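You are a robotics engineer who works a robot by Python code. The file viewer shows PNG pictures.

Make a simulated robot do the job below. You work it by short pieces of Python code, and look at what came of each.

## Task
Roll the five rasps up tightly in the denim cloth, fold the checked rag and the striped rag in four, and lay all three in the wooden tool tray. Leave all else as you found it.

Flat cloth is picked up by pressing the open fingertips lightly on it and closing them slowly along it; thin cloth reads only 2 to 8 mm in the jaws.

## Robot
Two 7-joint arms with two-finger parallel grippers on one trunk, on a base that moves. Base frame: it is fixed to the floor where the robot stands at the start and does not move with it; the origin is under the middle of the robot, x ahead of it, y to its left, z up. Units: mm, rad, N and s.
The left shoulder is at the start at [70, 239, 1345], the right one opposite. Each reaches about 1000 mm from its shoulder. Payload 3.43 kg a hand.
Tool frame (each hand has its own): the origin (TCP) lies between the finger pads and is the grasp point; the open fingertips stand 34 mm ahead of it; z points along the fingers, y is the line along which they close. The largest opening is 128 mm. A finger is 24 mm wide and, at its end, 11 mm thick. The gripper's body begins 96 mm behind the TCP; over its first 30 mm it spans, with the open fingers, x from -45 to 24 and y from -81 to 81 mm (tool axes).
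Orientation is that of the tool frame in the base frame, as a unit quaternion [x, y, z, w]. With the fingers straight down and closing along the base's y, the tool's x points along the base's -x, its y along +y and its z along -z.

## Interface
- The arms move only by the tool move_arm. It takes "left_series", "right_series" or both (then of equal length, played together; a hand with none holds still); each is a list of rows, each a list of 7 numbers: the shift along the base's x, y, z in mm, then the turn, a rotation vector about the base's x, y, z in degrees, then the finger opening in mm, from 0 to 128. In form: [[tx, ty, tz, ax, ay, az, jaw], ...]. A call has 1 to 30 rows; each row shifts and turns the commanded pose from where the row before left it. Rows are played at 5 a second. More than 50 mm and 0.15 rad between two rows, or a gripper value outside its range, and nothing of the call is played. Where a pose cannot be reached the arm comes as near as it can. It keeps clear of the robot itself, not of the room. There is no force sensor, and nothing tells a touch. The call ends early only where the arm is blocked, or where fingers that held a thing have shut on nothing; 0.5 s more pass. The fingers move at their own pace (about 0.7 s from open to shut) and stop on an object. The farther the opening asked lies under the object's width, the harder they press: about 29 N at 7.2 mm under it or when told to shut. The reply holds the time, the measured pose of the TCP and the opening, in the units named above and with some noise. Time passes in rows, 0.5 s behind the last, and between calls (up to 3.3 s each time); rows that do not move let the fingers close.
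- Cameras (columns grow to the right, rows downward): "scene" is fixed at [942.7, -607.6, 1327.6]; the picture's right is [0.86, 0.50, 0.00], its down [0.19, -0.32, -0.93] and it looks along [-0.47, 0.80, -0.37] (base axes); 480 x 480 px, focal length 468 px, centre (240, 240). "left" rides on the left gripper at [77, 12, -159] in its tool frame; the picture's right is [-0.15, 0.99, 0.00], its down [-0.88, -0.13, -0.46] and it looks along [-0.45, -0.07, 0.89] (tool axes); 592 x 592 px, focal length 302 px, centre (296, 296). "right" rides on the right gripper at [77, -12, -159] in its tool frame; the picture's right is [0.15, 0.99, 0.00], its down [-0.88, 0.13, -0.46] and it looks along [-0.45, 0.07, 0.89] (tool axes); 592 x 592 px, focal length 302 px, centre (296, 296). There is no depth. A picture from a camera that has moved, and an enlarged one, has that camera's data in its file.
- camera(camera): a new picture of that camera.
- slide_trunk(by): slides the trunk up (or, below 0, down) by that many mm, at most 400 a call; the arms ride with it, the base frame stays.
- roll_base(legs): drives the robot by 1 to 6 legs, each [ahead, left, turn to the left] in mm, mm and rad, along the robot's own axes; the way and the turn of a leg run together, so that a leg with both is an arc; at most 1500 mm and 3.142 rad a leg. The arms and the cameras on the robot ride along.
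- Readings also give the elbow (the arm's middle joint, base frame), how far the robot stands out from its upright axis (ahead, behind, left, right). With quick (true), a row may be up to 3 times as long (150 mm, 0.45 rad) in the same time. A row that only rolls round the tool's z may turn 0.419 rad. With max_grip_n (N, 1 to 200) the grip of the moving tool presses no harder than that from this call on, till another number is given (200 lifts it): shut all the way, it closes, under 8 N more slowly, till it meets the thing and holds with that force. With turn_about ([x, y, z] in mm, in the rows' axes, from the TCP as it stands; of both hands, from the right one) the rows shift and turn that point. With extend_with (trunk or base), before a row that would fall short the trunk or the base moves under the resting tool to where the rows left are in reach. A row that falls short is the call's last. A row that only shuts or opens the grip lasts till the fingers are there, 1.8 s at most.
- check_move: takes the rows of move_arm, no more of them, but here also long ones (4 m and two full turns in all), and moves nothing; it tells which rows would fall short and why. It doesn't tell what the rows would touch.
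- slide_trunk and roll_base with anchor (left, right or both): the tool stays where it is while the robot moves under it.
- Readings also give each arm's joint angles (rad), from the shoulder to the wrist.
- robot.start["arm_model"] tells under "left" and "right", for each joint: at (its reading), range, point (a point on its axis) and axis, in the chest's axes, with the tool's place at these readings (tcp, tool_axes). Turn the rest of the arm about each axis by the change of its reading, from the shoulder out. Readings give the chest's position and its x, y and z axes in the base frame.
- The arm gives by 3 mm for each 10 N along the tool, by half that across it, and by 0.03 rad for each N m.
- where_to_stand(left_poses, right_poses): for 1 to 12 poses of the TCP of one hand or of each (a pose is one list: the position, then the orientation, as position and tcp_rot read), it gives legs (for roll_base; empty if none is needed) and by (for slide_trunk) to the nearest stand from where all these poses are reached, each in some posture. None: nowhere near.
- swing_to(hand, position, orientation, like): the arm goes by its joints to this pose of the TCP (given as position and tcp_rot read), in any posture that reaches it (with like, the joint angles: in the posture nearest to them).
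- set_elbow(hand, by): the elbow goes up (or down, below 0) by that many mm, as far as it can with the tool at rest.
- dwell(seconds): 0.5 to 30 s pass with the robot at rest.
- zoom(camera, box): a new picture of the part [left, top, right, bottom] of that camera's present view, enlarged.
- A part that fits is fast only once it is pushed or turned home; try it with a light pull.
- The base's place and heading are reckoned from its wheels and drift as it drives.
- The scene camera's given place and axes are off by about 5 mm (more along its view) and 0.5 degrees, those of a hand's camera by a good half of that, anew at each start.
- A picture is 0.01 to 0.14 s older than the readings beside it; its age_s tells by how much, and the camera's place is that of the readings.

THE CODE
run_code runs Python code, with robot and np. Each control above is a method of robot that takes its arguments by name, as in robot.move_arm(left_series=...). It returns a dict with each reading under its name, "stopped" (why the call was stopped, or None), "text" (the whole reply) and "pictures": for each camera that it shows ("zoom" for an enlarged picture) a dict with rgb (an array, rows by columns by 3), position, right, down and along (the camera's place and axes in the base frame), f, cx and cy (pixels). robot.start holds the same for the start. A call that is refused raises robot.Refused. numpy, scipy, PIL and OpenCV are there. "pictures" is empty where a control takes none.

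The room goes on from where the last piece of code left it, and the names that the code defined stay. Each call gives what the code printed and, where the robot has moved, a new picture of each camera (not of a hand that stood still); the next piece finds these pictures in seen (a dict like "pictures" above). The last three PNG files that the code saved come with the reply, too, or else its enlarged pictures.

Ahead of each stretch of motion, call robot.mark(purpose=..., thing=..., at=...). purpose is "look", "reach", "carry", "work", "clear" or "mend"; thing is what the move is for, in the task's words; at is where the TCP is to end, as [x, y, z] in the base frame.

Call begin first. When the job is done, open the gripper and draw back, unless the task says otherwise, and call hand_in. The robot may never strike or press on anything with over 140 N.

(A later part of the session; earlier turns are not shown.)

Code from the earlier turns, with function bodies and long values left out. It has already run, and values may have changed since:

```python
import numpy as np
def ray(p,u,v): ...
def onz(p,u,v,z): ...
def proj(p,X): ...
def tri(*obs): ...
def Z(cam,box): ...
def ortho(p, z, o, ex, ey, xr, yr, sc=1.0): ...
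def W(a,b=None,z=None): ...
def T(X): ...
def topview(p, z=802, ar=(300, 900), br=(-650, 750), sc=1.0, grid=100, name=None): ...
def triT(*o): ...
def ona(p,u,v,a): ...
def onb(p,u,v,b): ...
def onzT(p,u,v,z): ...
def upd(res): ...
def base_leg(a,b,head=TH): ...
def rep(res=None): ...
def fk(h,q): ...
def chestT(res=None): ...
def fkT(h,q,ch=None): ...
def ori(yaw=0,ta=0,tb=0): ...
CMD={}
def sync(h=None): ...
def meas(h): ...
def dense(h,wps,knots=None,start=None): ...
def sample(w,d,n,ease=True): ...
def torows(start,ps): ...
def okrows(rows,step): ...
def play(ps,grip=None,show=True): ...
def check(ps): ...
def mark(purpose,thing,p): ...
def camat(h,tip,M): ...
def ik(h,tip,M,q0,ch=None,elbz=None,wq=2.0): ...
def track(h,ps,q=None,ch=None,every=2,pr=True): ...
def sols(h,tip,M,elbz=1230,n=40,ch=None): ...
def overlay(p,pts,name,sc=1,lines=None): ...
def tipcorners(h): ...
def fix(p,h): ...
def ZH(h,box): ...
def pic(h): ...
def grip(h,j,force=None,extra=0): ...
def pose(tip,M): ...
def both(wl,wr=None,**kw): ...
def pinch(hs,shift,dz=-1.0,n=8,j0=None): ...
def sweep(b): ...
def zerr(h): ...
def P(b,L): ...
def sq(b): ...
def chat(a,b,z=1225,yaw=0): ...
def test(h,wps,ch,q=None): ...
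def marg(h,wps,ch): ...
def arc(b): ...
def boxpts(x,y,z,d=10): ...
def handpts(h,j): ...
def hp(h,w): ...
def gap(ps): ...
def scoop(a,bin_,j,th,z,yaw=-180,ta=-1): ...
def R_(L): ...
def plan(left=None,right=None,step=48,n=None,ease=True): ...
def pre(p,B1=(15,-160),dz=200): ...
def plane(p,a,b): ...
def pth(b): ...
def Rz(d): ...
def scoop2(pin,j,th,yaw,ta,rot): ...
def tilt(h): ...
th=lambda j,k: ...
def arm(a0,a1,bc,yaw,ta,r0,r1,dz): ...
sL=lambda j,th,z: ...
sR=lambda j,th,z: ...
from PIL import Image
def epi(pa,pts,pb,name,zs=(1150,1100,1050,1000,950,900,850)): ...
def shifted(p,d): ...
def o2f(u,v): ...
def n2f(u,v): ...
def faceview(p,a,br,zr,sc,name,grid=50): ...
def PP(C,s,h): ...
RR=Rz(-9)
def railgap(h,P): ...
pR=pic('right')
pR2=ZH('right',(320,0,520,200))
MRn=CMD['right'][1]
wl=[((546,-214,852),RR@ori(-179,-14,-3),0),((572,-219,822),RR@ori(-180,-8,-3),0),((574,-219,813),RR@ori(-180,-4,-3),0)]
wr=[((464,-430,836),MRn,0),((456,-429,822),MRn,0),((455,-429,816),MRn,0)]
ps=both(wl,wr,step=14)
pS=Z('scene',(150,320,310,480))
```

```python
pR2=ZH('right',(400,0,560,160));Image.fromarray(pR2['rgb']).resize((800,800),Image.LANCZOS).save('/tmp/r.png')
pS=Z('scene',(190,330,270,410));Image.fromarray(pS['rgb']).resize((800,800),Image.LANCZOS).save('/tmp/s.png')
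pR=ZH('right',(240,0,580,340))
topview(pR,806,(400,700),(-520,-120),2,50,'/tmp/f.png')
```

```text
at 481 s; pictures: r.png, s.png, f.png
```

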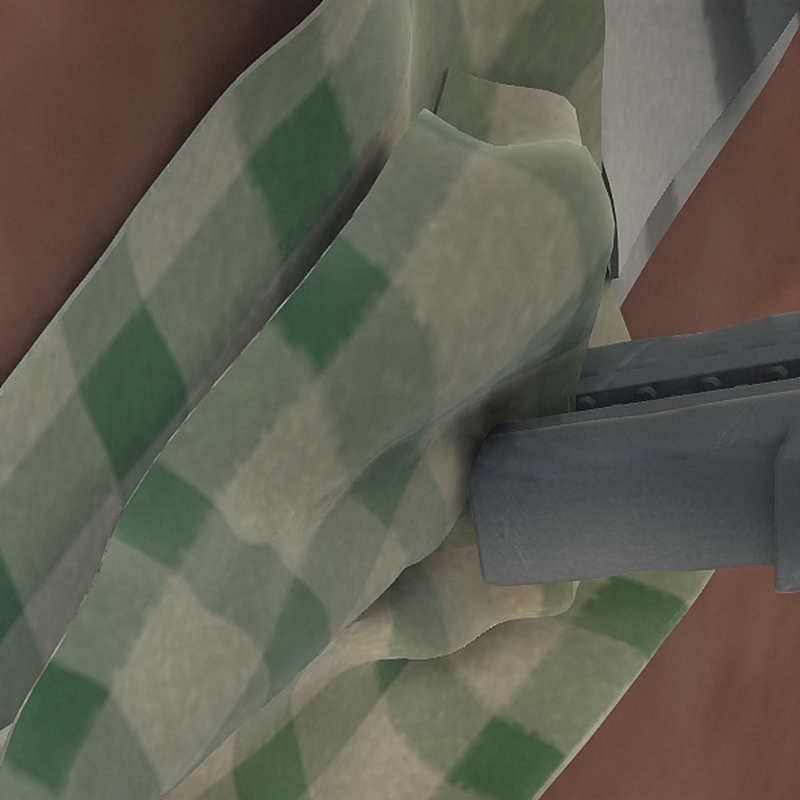

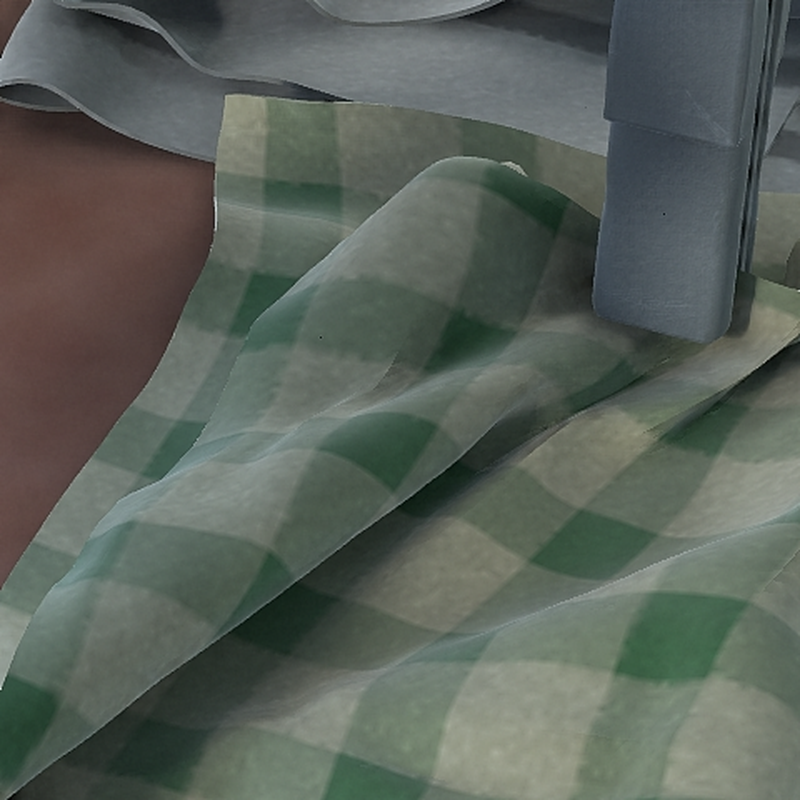

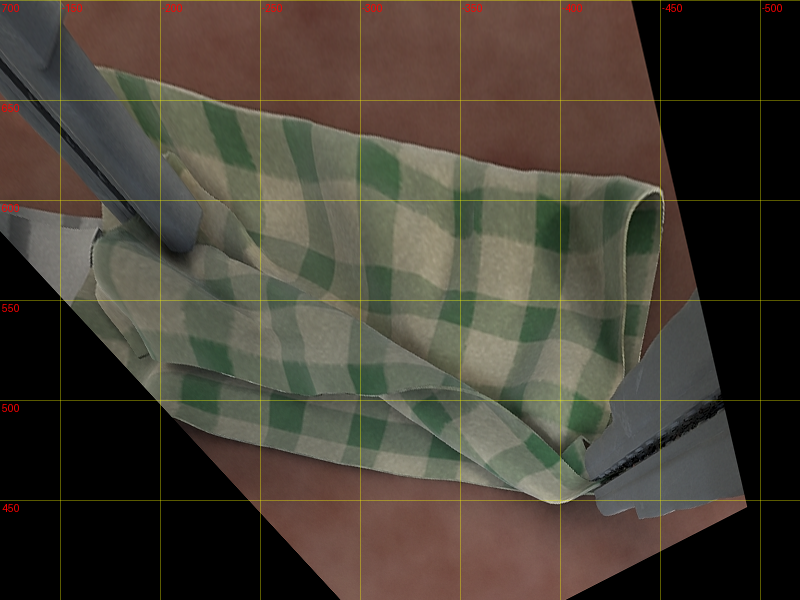

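```python
ML3=RR@ori(-180,0,0)
wl=[((575,-208,811),RR@ori(-180,-2,-1),30),((578,-204,814),ML3,42),((592,-222,860),ML3,70)]
zr_=MRn[:,2]
p0=np.array((455,-429,816.))
wr=[(p0+[-2,-2,3],MRn,22),(p0-zr_*14+[-6,-6,0],MRn,30),(p0-zr_*30+[0,0,40],RR@ori(-60,10,14),40)]
ps=both(wl,wr,step=14);print(railgap('left',ps['left']),gap(ps));check(ps)
mark('clear','checked rag',wl[-1][0])
res=play(ps)
pS=Z('scene',(150,320,310,480));Image.fromarray(pS['rgb']).resize((900,900),Image.LANCZOS).save('/tmp/s.png')
```

```text
[77, 85, 94, 95, 93, 91, 88, 86, 85, 79, 76] [187, 191, 201, 200, 198, 193, 188, 181, 174, 167, 163]
11 rows: every row is in reach
t 483.8 rows 11
left tip [ 592.3 -222.2  858.6] err [ 0.3 -0.6 -1.4] rot err 0.2 jaw 68.4 elb [ 507.3  105.1 1173. ] q [1.45, 0.13, -1.66, 1.55, 1.45, -1.46, -1.88]
right tip [ 442.  -437.7  880.5] err [ 0.2 -0.8 -2.2] rot err 0.2 jaw 40.3 elb [ 245.7 -796.6 1204. ] q [1.47, 1.26, -1.78, 2.48, -1.99, 1.14, -0.62]
at 484 s; pictures: scene, right, left, s.png
```

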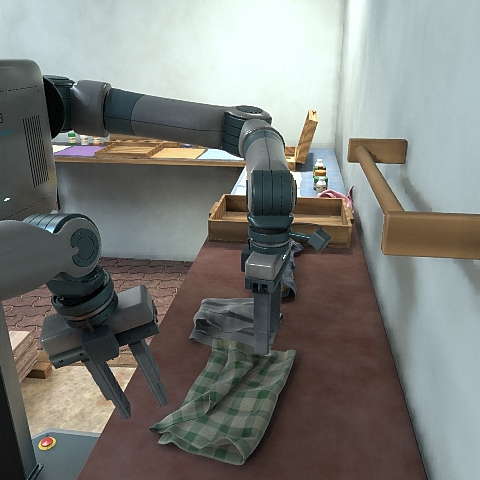

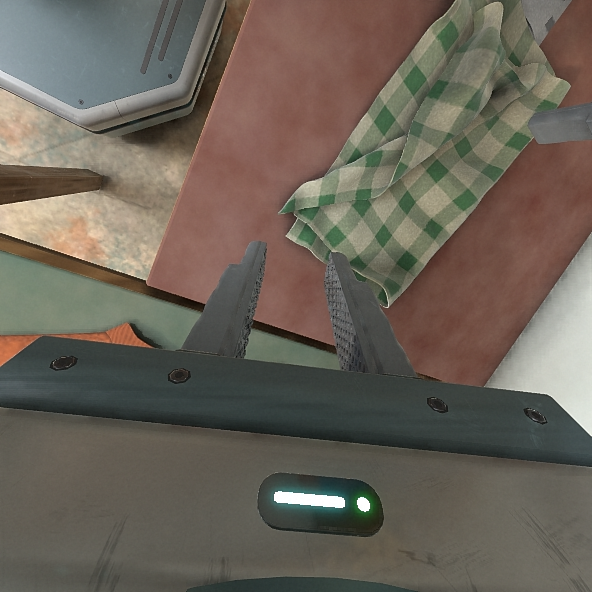

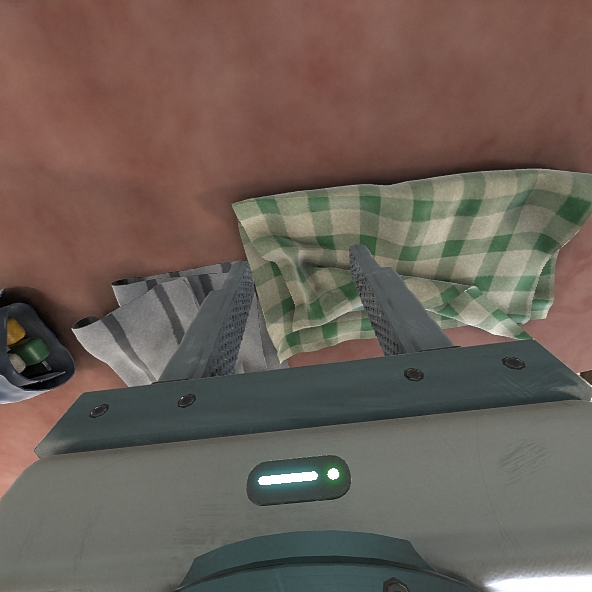

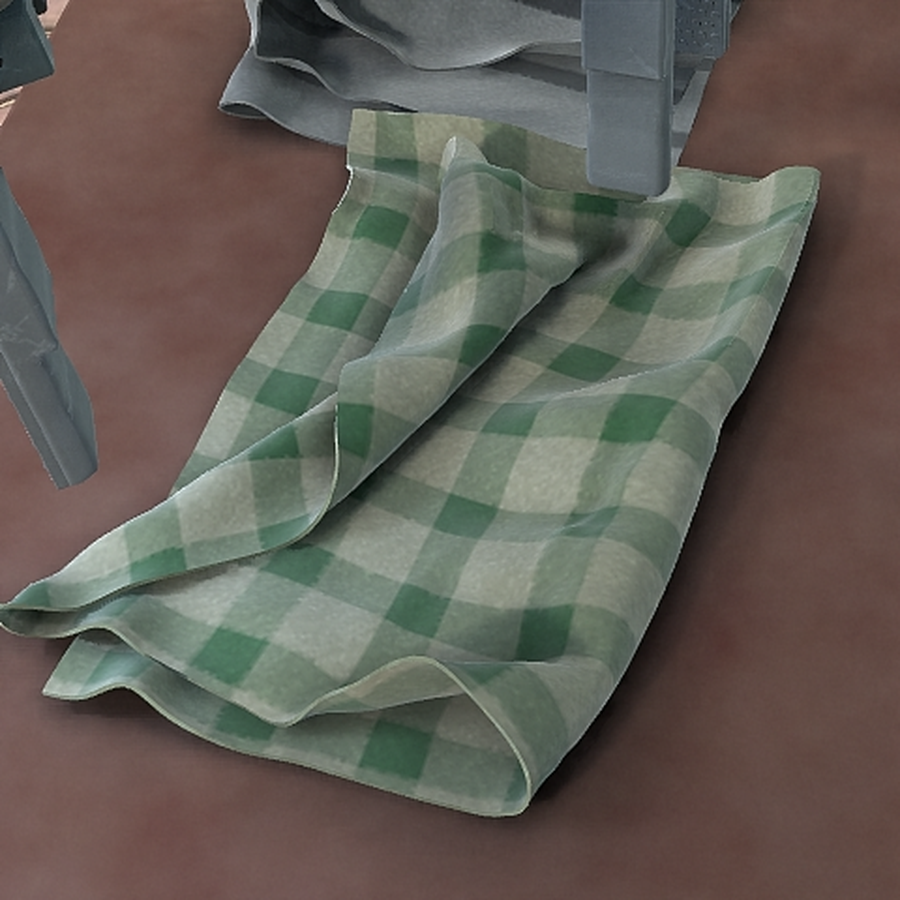

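```python
pR=ZH('right',(260,0,580,320));pL=ZH('left',(220,150,592,400))
topview(pR,808,(400,700),(-500,-130),2.6,50,'/tmp/r.png')
topview(pL,808,(400,700),(-500,-130),2.6,50,'/tmp/f.png')
pL2=ZH('left',(235,235,385,385));Image.fromarray(pL2['rgb']).resize((800,800),Image.LANCZOS).save('/tmp/l.png')
```

```text
at 484 s; pictures: r.png, f.png, l.png
```

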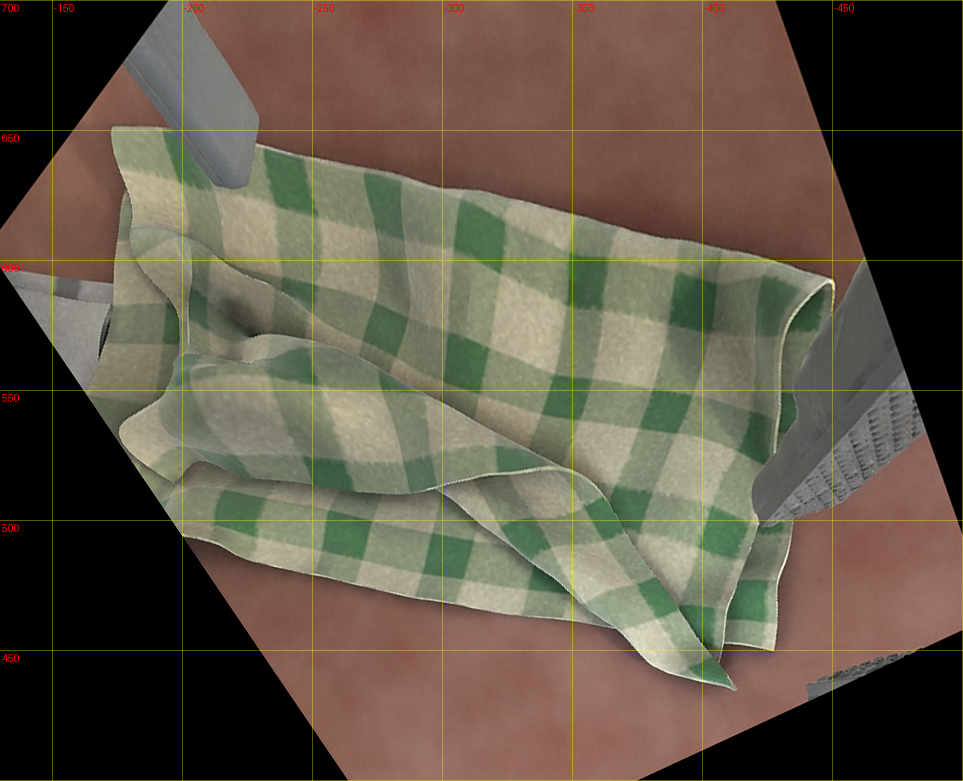

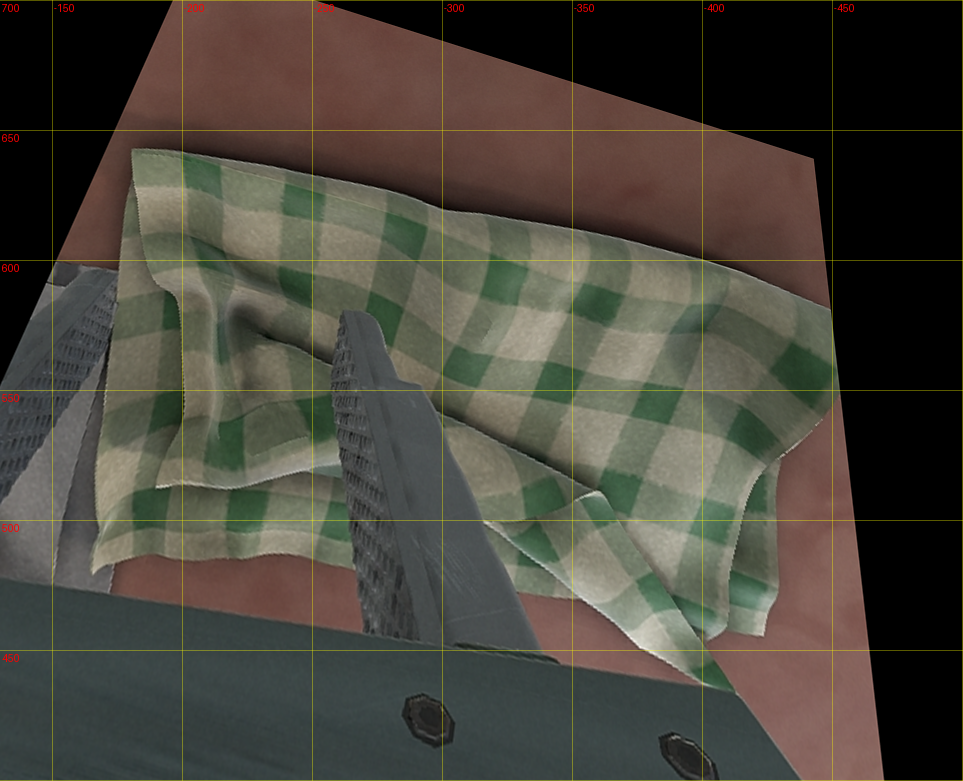

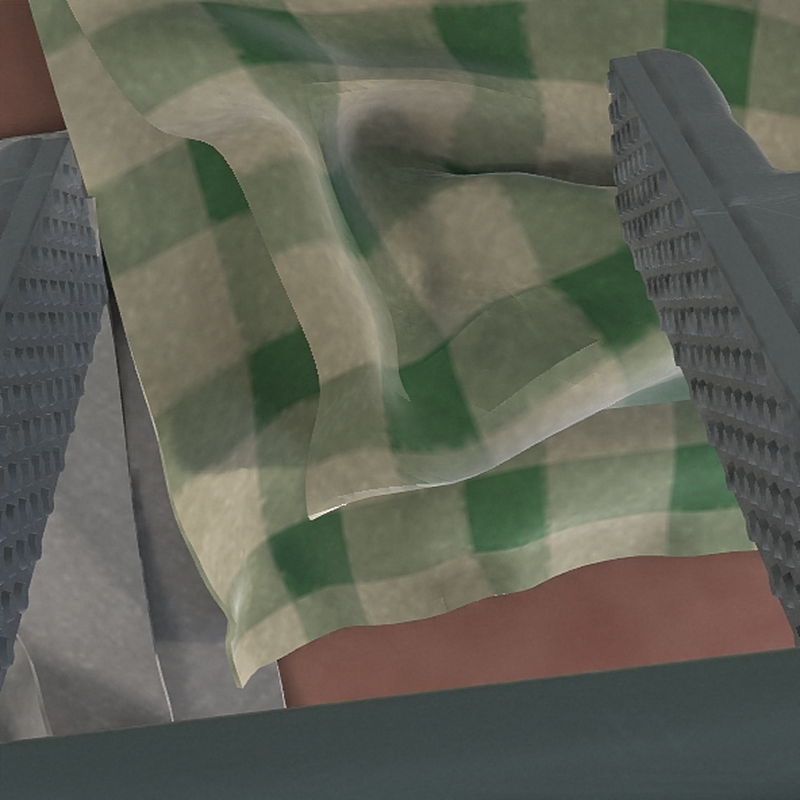

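```python
MS=ori(-75,0,22)
wl=[((540,-229,856),ori(-184,0,0),58),((512,-233,832),ori(-180,0,0),55),((517,-233,803),ori(-180,0,0),55)]
wr=[((470,-420,875),ori(-72,4,19),25),((495,-402,855),MS,10),((505,-396,835),MS,4)]
ps=both(wl,wr,step=22);print(gap(ps));check(ps)
mark('mend','checked rag',(488,-231,803))
res=play(ps,show=True)
wl=[((484,-231,803),ori(-184,0,0),55)]
ps=both(wl,None,step=10);print(gap(ps))
res=play(ps)
pS=Z('scene',(150,320,310,480));Image.fromarray(pS['rgb']).resize((900,900),Image.LANCZOS).save('/tmp/s.png')
```

```text
[158, 148, 136, 118, 94, 77, 75, 75, 76]
9 rows: every row is in reach
t 486.2 rows 9
left tip [ 516.8 -232.9  803.1] err [-0.2 -0.3  0.1] rot err 0.6 jaw 55.9 elb [ 500.   100.6 1131. ] q [1.36, 0.12, -1.72, 1.72, 1.32, -1.43, -1.52]
right tip [ 504.8 -394.9  833.8] err [ 0.1 -0.4 -2.4] rot err 0.4 jaw 3.4 elb [ 314. -760. 1185.] q [1.42, 1.07, -1.8, 2.08, -1.59, 0.96, -0.88]
[76, 75, 75, 75, 76]
t 487.8 rows 5
left tip [ 484.2 -230.7  803.1] err [ 0.2 -0.1  0.1] rot err 0.4 jaw 56.2 elb [ 499.9  102.8 1131. ] q [1.36, 0.13, -1.75, 1.82, 1.31, -1.43, -1.49]
at 488 s; pictures: scene, right, left, s.png
```

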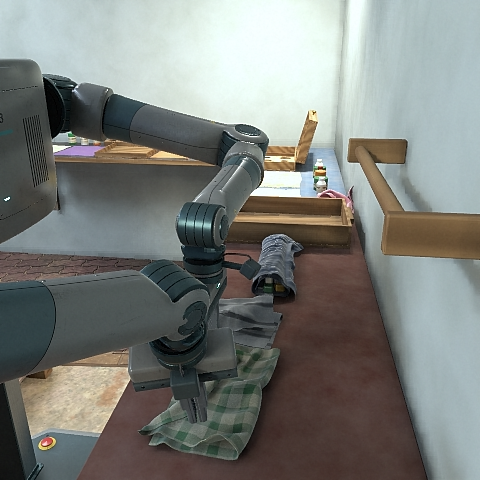

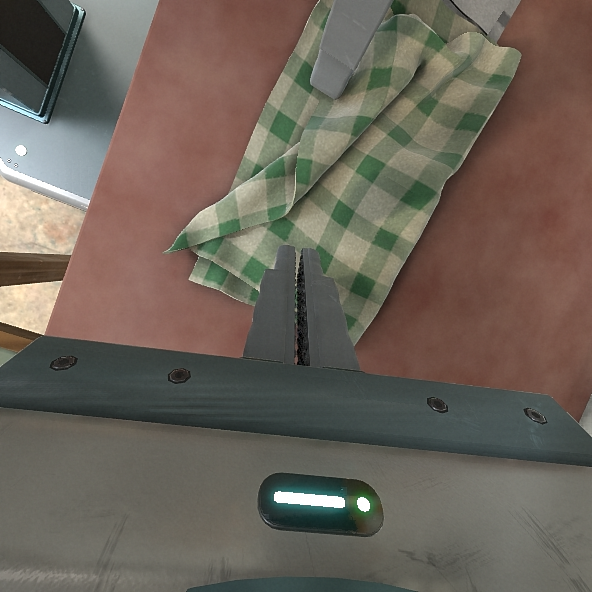

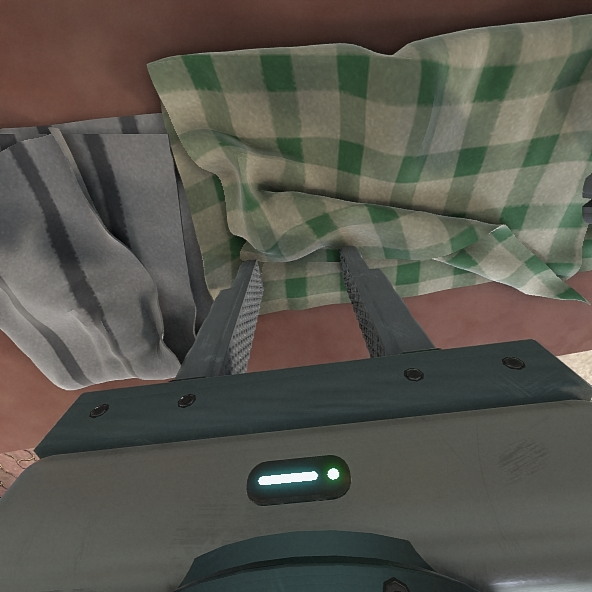

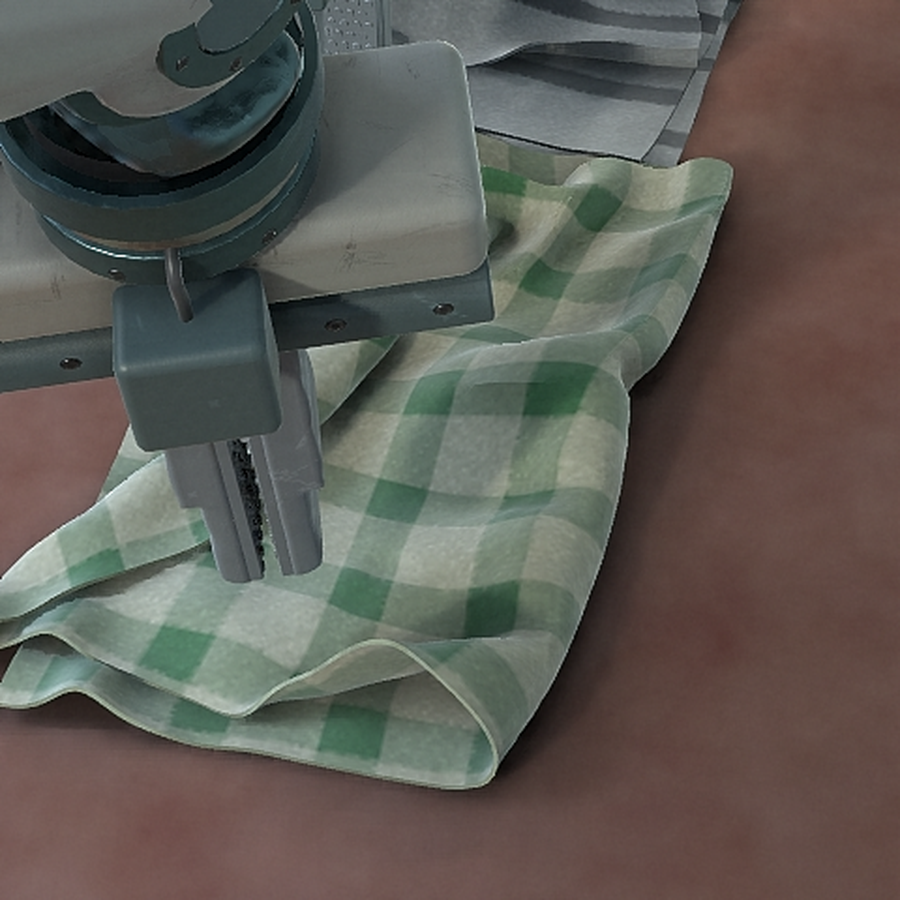

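```python
pR=ZH('right',(150,0,540,390));pL=ZH('left',(130,0,592,462))
topview(pR,812,(380,680),(-500,-130),2.6,50,'/tmp/r.png')
topview(pL,812,(380,680),(-500,-130),2.6,50,'/tmp/f.png')
pS=Z('scene',(190,400,270,480));Image.fromarray(pS['rgb']).resize((800,800),Image.LANCZOS).save('/tmp/s.png')
```

```text
at 488 s; pictures: r.png, f.png, s.png
```

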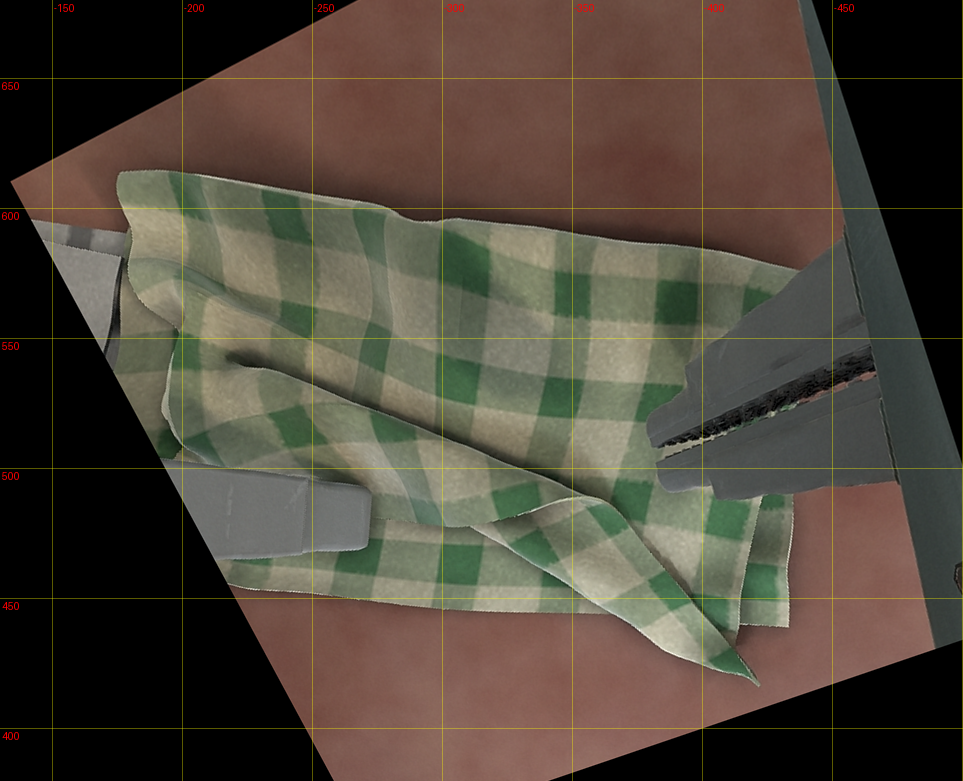

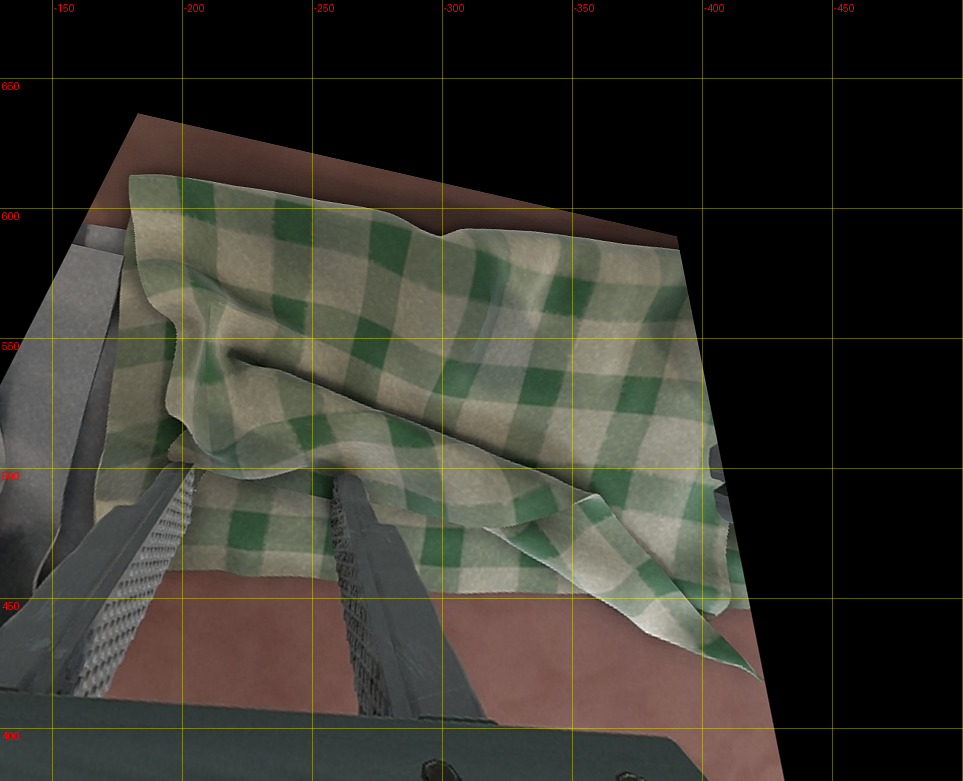

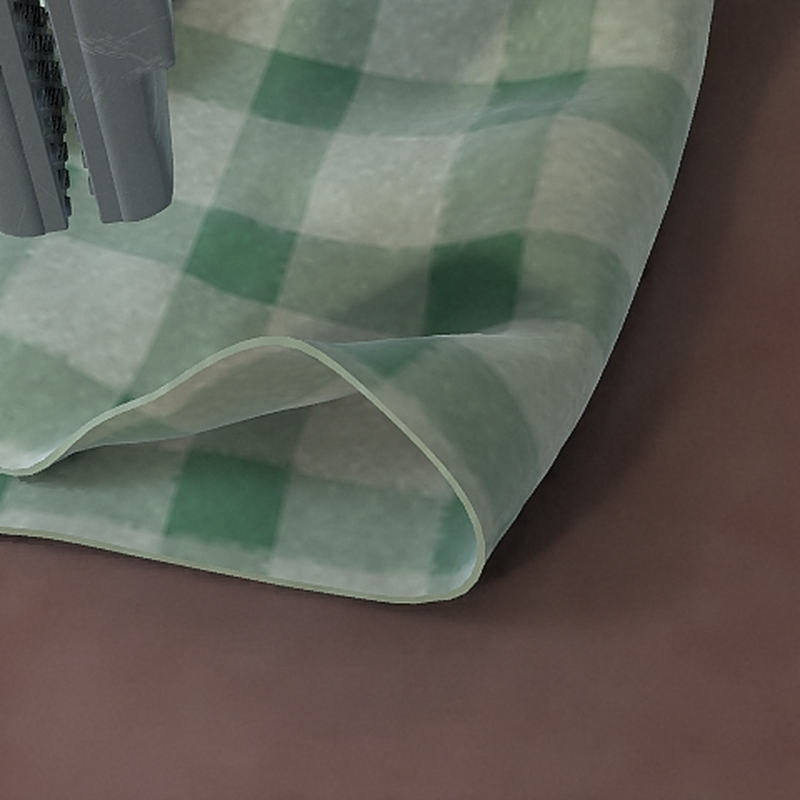

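```python
MV=ori(-98,0,0)
wl=[((490,-230,835),ori(-176,0,0),52),((560,-214,868),ori(-130,0,0),38),((601,-205,850),MV,30)]
wr=[((512,-402,850),ori(-78,0,19),10),((545,-416,866),ori(-90,0,7),34),((563,-418,852),MV,44)]
ps=both(wl,wr,step=30);print(gap(ps),railgap('left',ps['left']),railgap('right',ps['right']));check(ps)
mark('reach','checked rag',(601,-205,807))
res=play(ps)
pR=ZH('right',(100,0,500,400));pL=ZH('left',(100,0,500,400))
topview(pR,812,(380,680),(-500,-130),2.6,50,'/tmp/r.png')
topview(pL,812,(380,680),(-500,-130),2.6,50,'/tmp/f.png')
```

```text
[72, 65, 59, 53, 50, 50, 55, 62, 61, 59, 57, 56, 55] [181, 165, 149, 134, 121, 109, 101, 97, 97, 93, 83, 77, 74] [154, 148, 143, 137, 132, 126, 120, 114, 110, 107, 104, 102, 101]
13 rows: every row is in reach
t 491.1 rows 13
left tip [ 601.3 -204.8  848.9] err [ 0.3 -0.2 -1.1] rot err 0.2 jaw 31.2 elb [ 501.8  120.4 1142. ] q [1.37, 0.17, -1.57, 1.55, 1.38, -1.53, -0.33]
right tip [ 562.7 -417.5  850.6] err [ 0.  -1.  -2.6] rot err 0.4 jaw 43.3 elb [ 393.1 -697.6 1216. ] q [1.57, 0.84, -1.86, 1.97, -1.69, 1.3, -0.3]
at 491 s; pictures: scene, right, left, r.png, f.png
```

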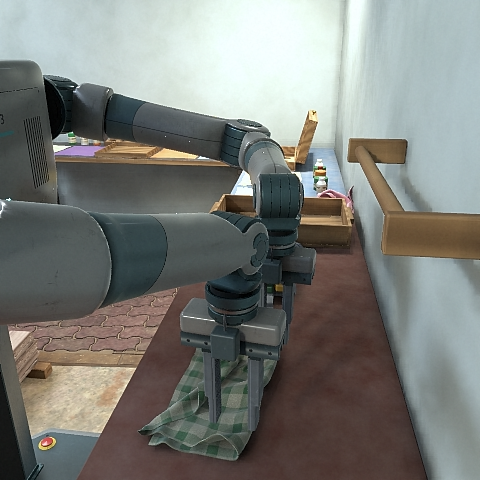

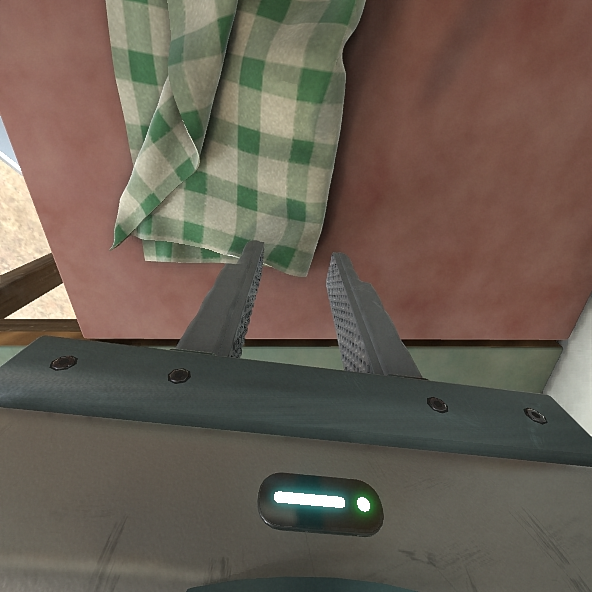

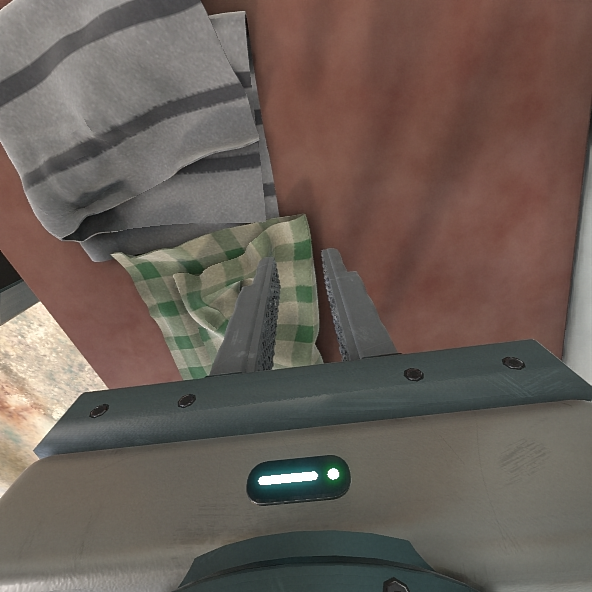

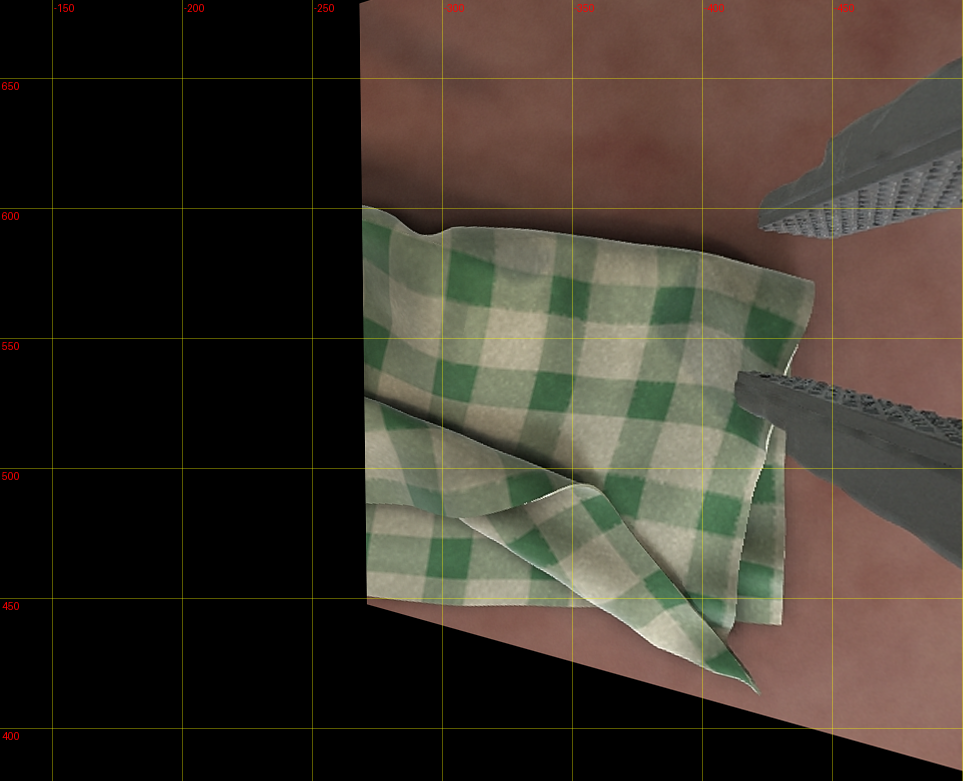

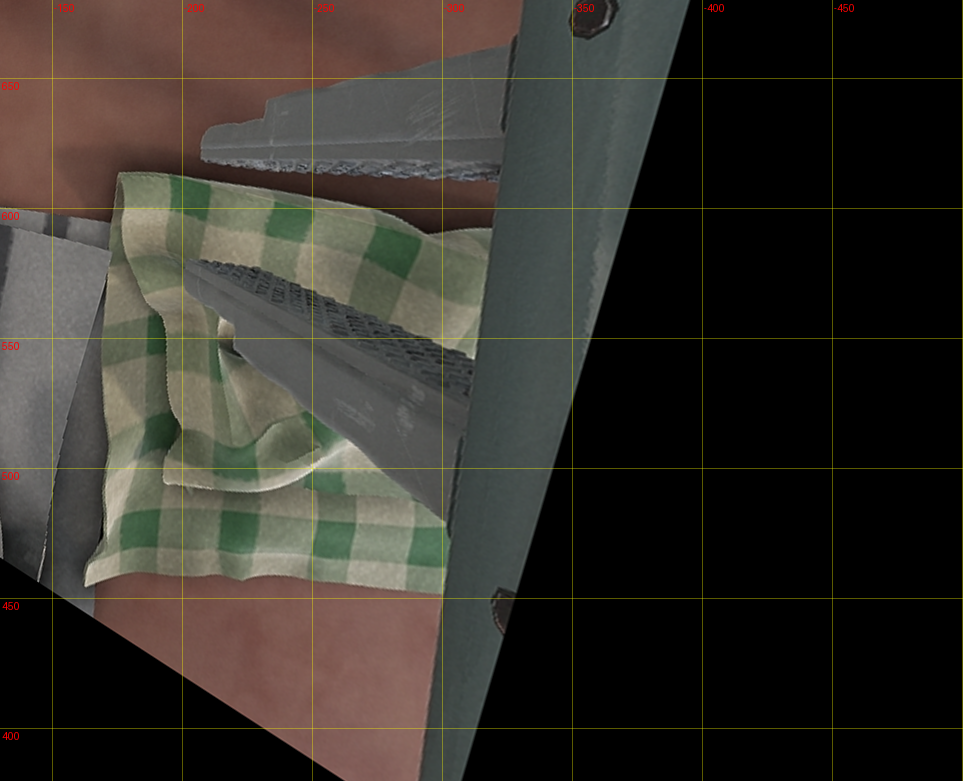

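```python
wl=[((602,-203,807+1.1),MV,27)]
wr=[((559,-415,807+1.4),MV,47)]
ps=both(wl,wr,step=18);res=play(ps)
ev=Rz(-8)@np.array([1.,0,0])
def pinch(hs,shift,dz=0.,n=8,j0=None,grip=None):
    ps={}
    for h in hs:
        p,M,j=CMD[h];j=j0 or j;L=[]
        for i in range(1,n+1):
            ji=j+(4-j)*i/n
            L.append([p+np.array(shift[h])*(j-ji)/2+[0,0,dz],M,ji if i<n else 0.])
        L.append(L[-1]);ps[h]=L
    return play(ps,grip=grip)
res=pinch(['left','right'],{'left':ev*0.8,'right':ev*0.8},dz=0,n=6,grip=10)
pS=Z('scene',(150,320,310,480));Image.fromarray(pS['rgb']).resize((900,900),Image.LANCZOS).save('/tmp/s.png')
```

```text
t 492.4 rows 4
left tip [ 601.8 -203.   807. ] err [-0.2 -0.4 -1.1] rot err 0.1 jaw 28.1 elb [ 497.5  117.9 1122. ] q [1.33, 0.16, -1.62, 1.51, 1.33, -1.47, -0.35]
right tip [ 558.9 -413.7  807.4] err [ 0.2 -0.2 -2.2] rot err 0.5 jaw 46.4 elb [ 396.7 -691.6 1192. ] q [1.49, 0.83, -1.88, 1.94, -1.76, 1.24, -0.28]
t 494.5 rows 7
left tip [ 611.1 -204.2  807.1] err [ 0.  -0.4 -1. ] rot err 0.2 jaw 2.7 elb [ 497.8  113.4 1123. ] q [1.33, 0.15, -1.62, 1.47, 1.34, -1.47, -0.38]
right tip [ 575.9 -416.5  807. ] err [ 0.1 -0.6 -2.6] rot err 0.4 jaw 16.3 elb [ 400.9 -686.8 1192. ] q [1.49, 0.81, -1.87, 1.88, -1.74, 1.24, -0.32]
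at 495 s; pictures: scene, right, left, s.png
```

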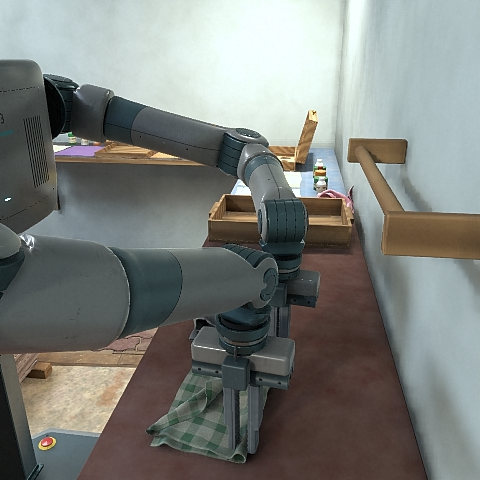

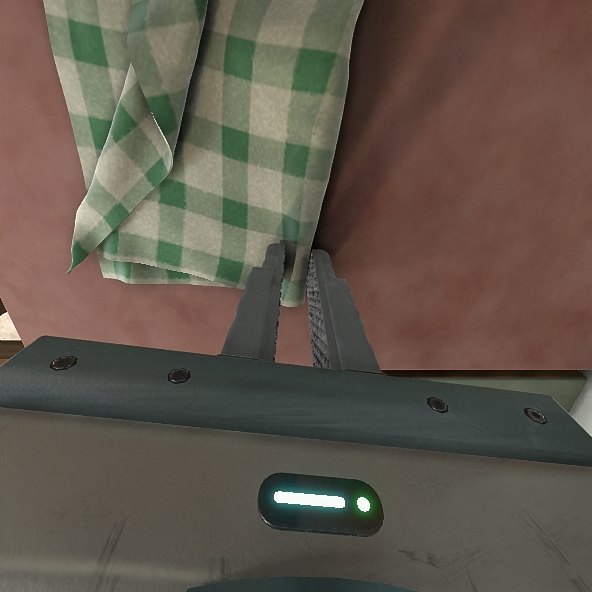

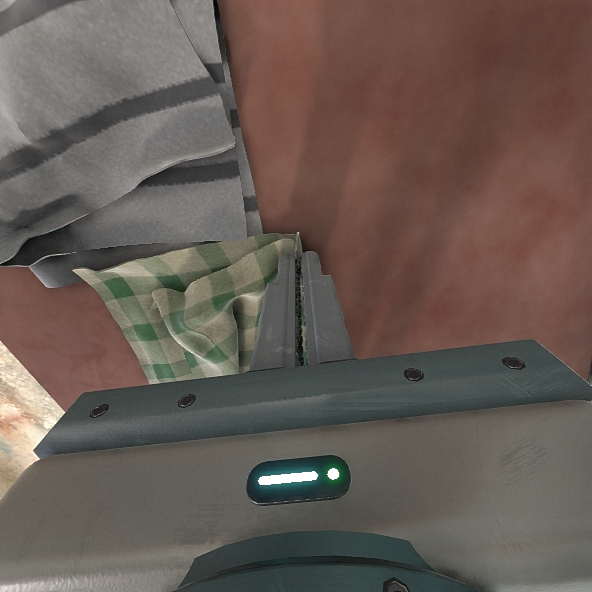

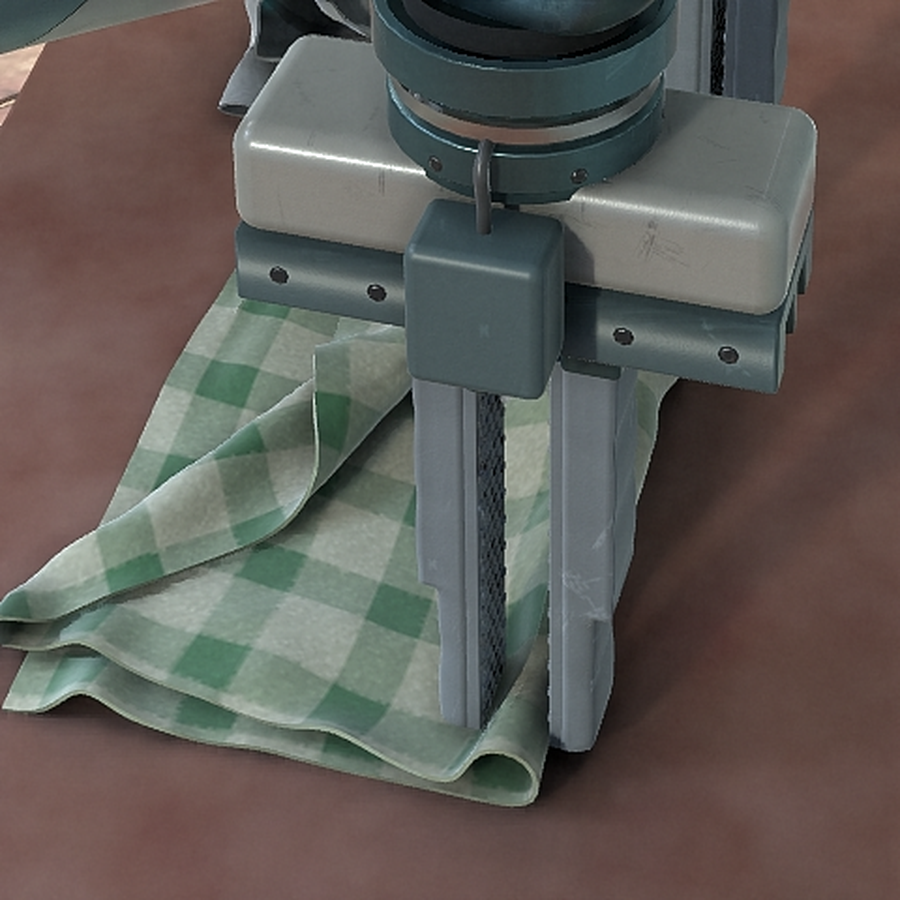

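```python
r=robot.camera(camera='right');print(r['text']);print({k:v for k,v in r.items() if 'gripper' in k})
pS=Z('scene',(200,410,270,480));Image.fromarray(pS['rgb']).resize((700,700),Image.LANCZOS).save('/tmp/s.png')
pR=ZH('right',(220,190,370,340));Image.fromarray(pR['rgb']).save('/tmp/r.png')
pL=ZH('left',(220,190,370,340));Image.fromarray(pL['rgb']).save('/tmp/l.png')
```

```text
taken
{}
at 495 s; pictures: s.png, r.png, l.png
```

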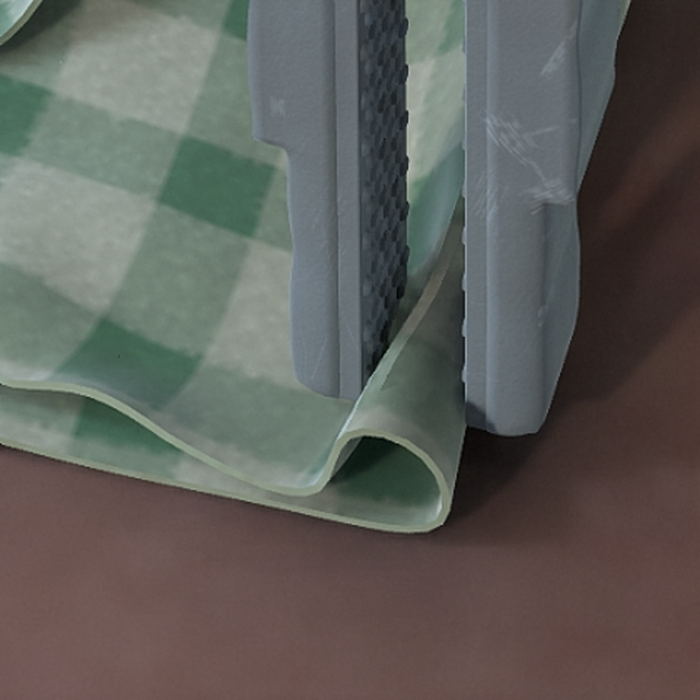

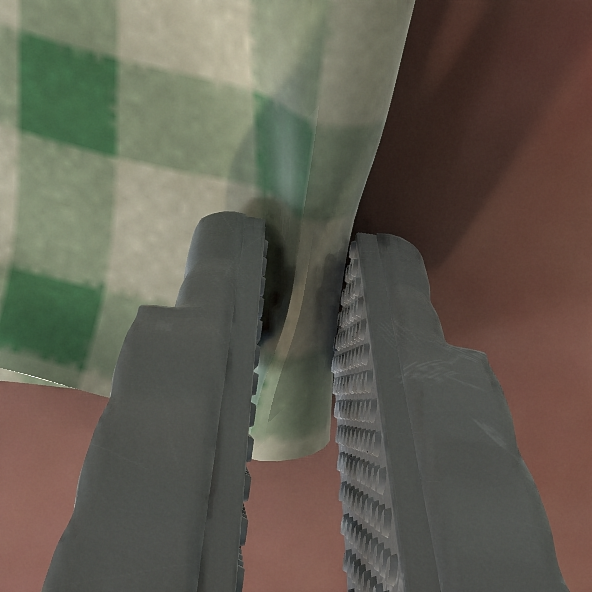

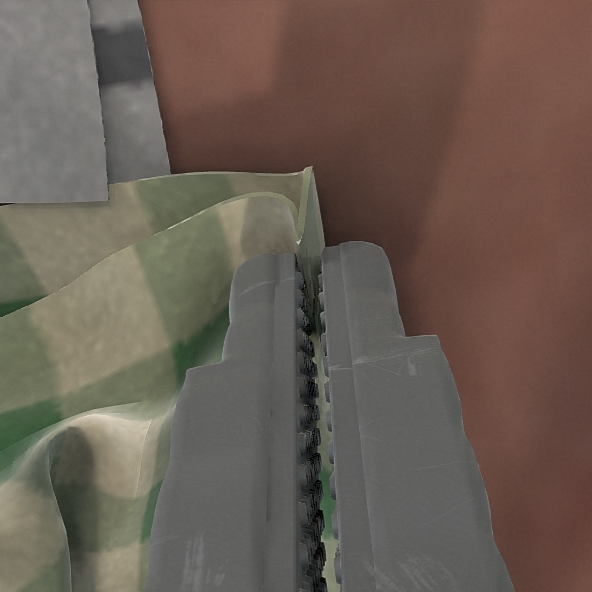

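```python
p,M,j=CMD['right']
ps={'right':[[p+[0,0,-2.2],M,0.],[p+[0,0,-2.2],M,0.],[p+[0,0,-2.2],M,0.]]}
res=play(ps,grip=20)
pS=Z('scene',(200,410,270,480));Image.fromarray(pS['rgb']).resize((700,700),Image.LANCZOS).save('/tmp/s.png')
```

```text
t 496.1 rows 3
right tip [ 576.4 -416.2  806.7] err [ 0.6 -0.3 -0.7] rot err 0.4 jaw 2.7 elb [ 402.2 -686.2 1191. ] q [1.49, 0.81, -1.87, 1.88, -1.74, 1.25, -0.32]
at 496 s; pictures: scene, right, s.png
```

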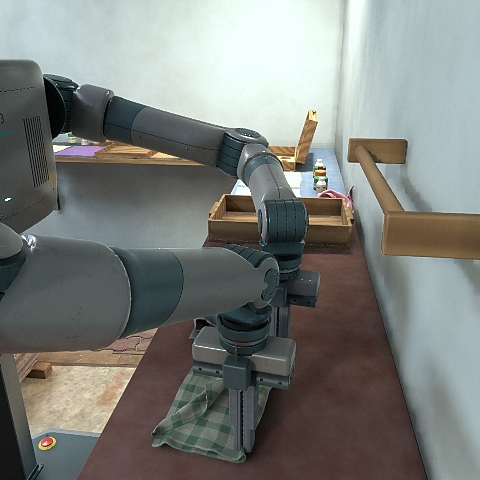

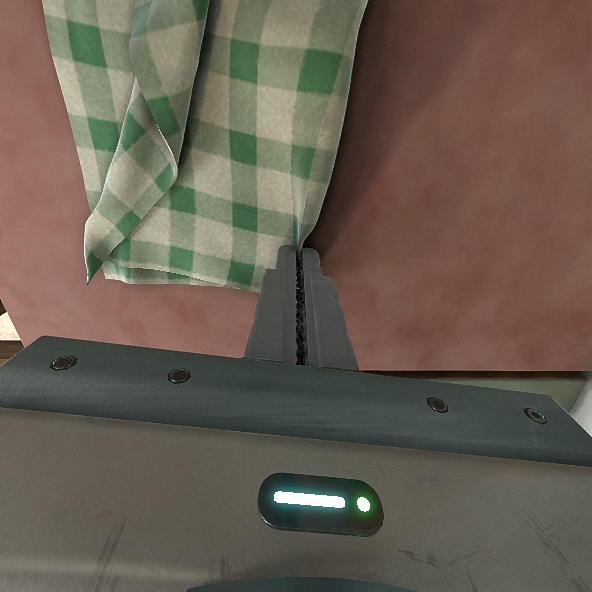

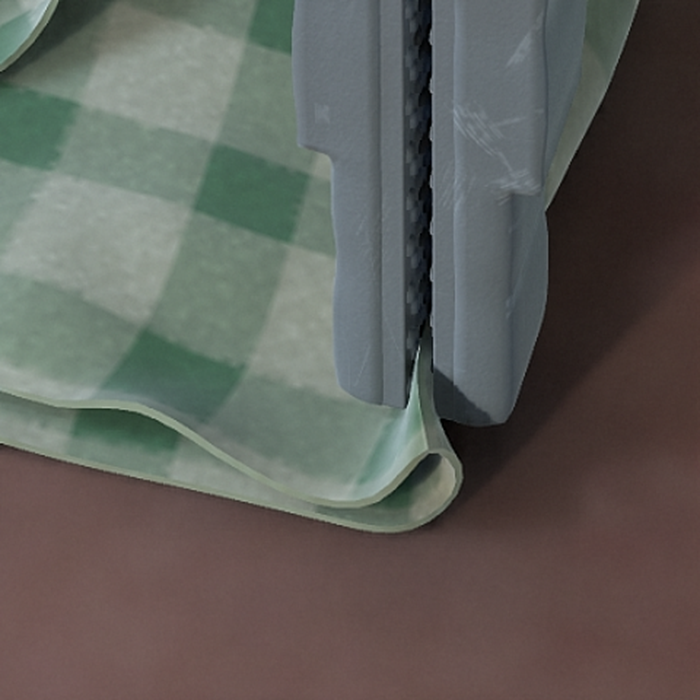

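```python
V=ori(-90,0,0)
wl=[((606,-222,822),MV,0),((545,-230,920),ori(-94,0,0),0),((430,-232,1005),V,0)]
wr=[((573,-434,822),MV,0),((528,-444,920),ori(-94,0,0),0),((430,-447,1005),V,0)]
ps=both(wl,wr,step=28);print(gap(ps),[int(np.linalg.norm(a_[0]-b_[0])) for a_,b_ in zip(ps['left'],ps['right'])]);check(ps)
mark('mend','checked rag',wl[-1][0])
res=play(ps)
pS=Z('scene',(80,260,280,460));Image.fromarray(pS['rgb']).resize((900,900),Image.LANCZOS).save('/tmp/s.png')
```

```text
[54, 54, 54, 54, 54, 54, 54, 54, 54, 54, 54, 54, 54] [214, 213, 213, 213, 213, 213, 213, 213, 213, 213, 213, 213, 213]
13 rows: every row is in reach
t 499.1 rows 13
left tip [ 430.6 -231.7 1003.8] err [ 0.6 -0.1 -1.2] rot err 0.4 jaw 3.0 elb [ 511.7   94.6 1225. ] q [1.56, 0.11, -1.41, 2.03, 1.63, -1.71, 0.35]
right tip [ 430.4 -446.  1004. ] err [ 0.7 -0.5 -2.2] rot err 0.4 jaw 2.7 elb [ 306.6 -762.4 1284. ] q [1.85, 1.08, -1.74, 2.4, -1.43, 1.53, -0.26]
at 499 s; pictures: scene, right, left, s.png
```

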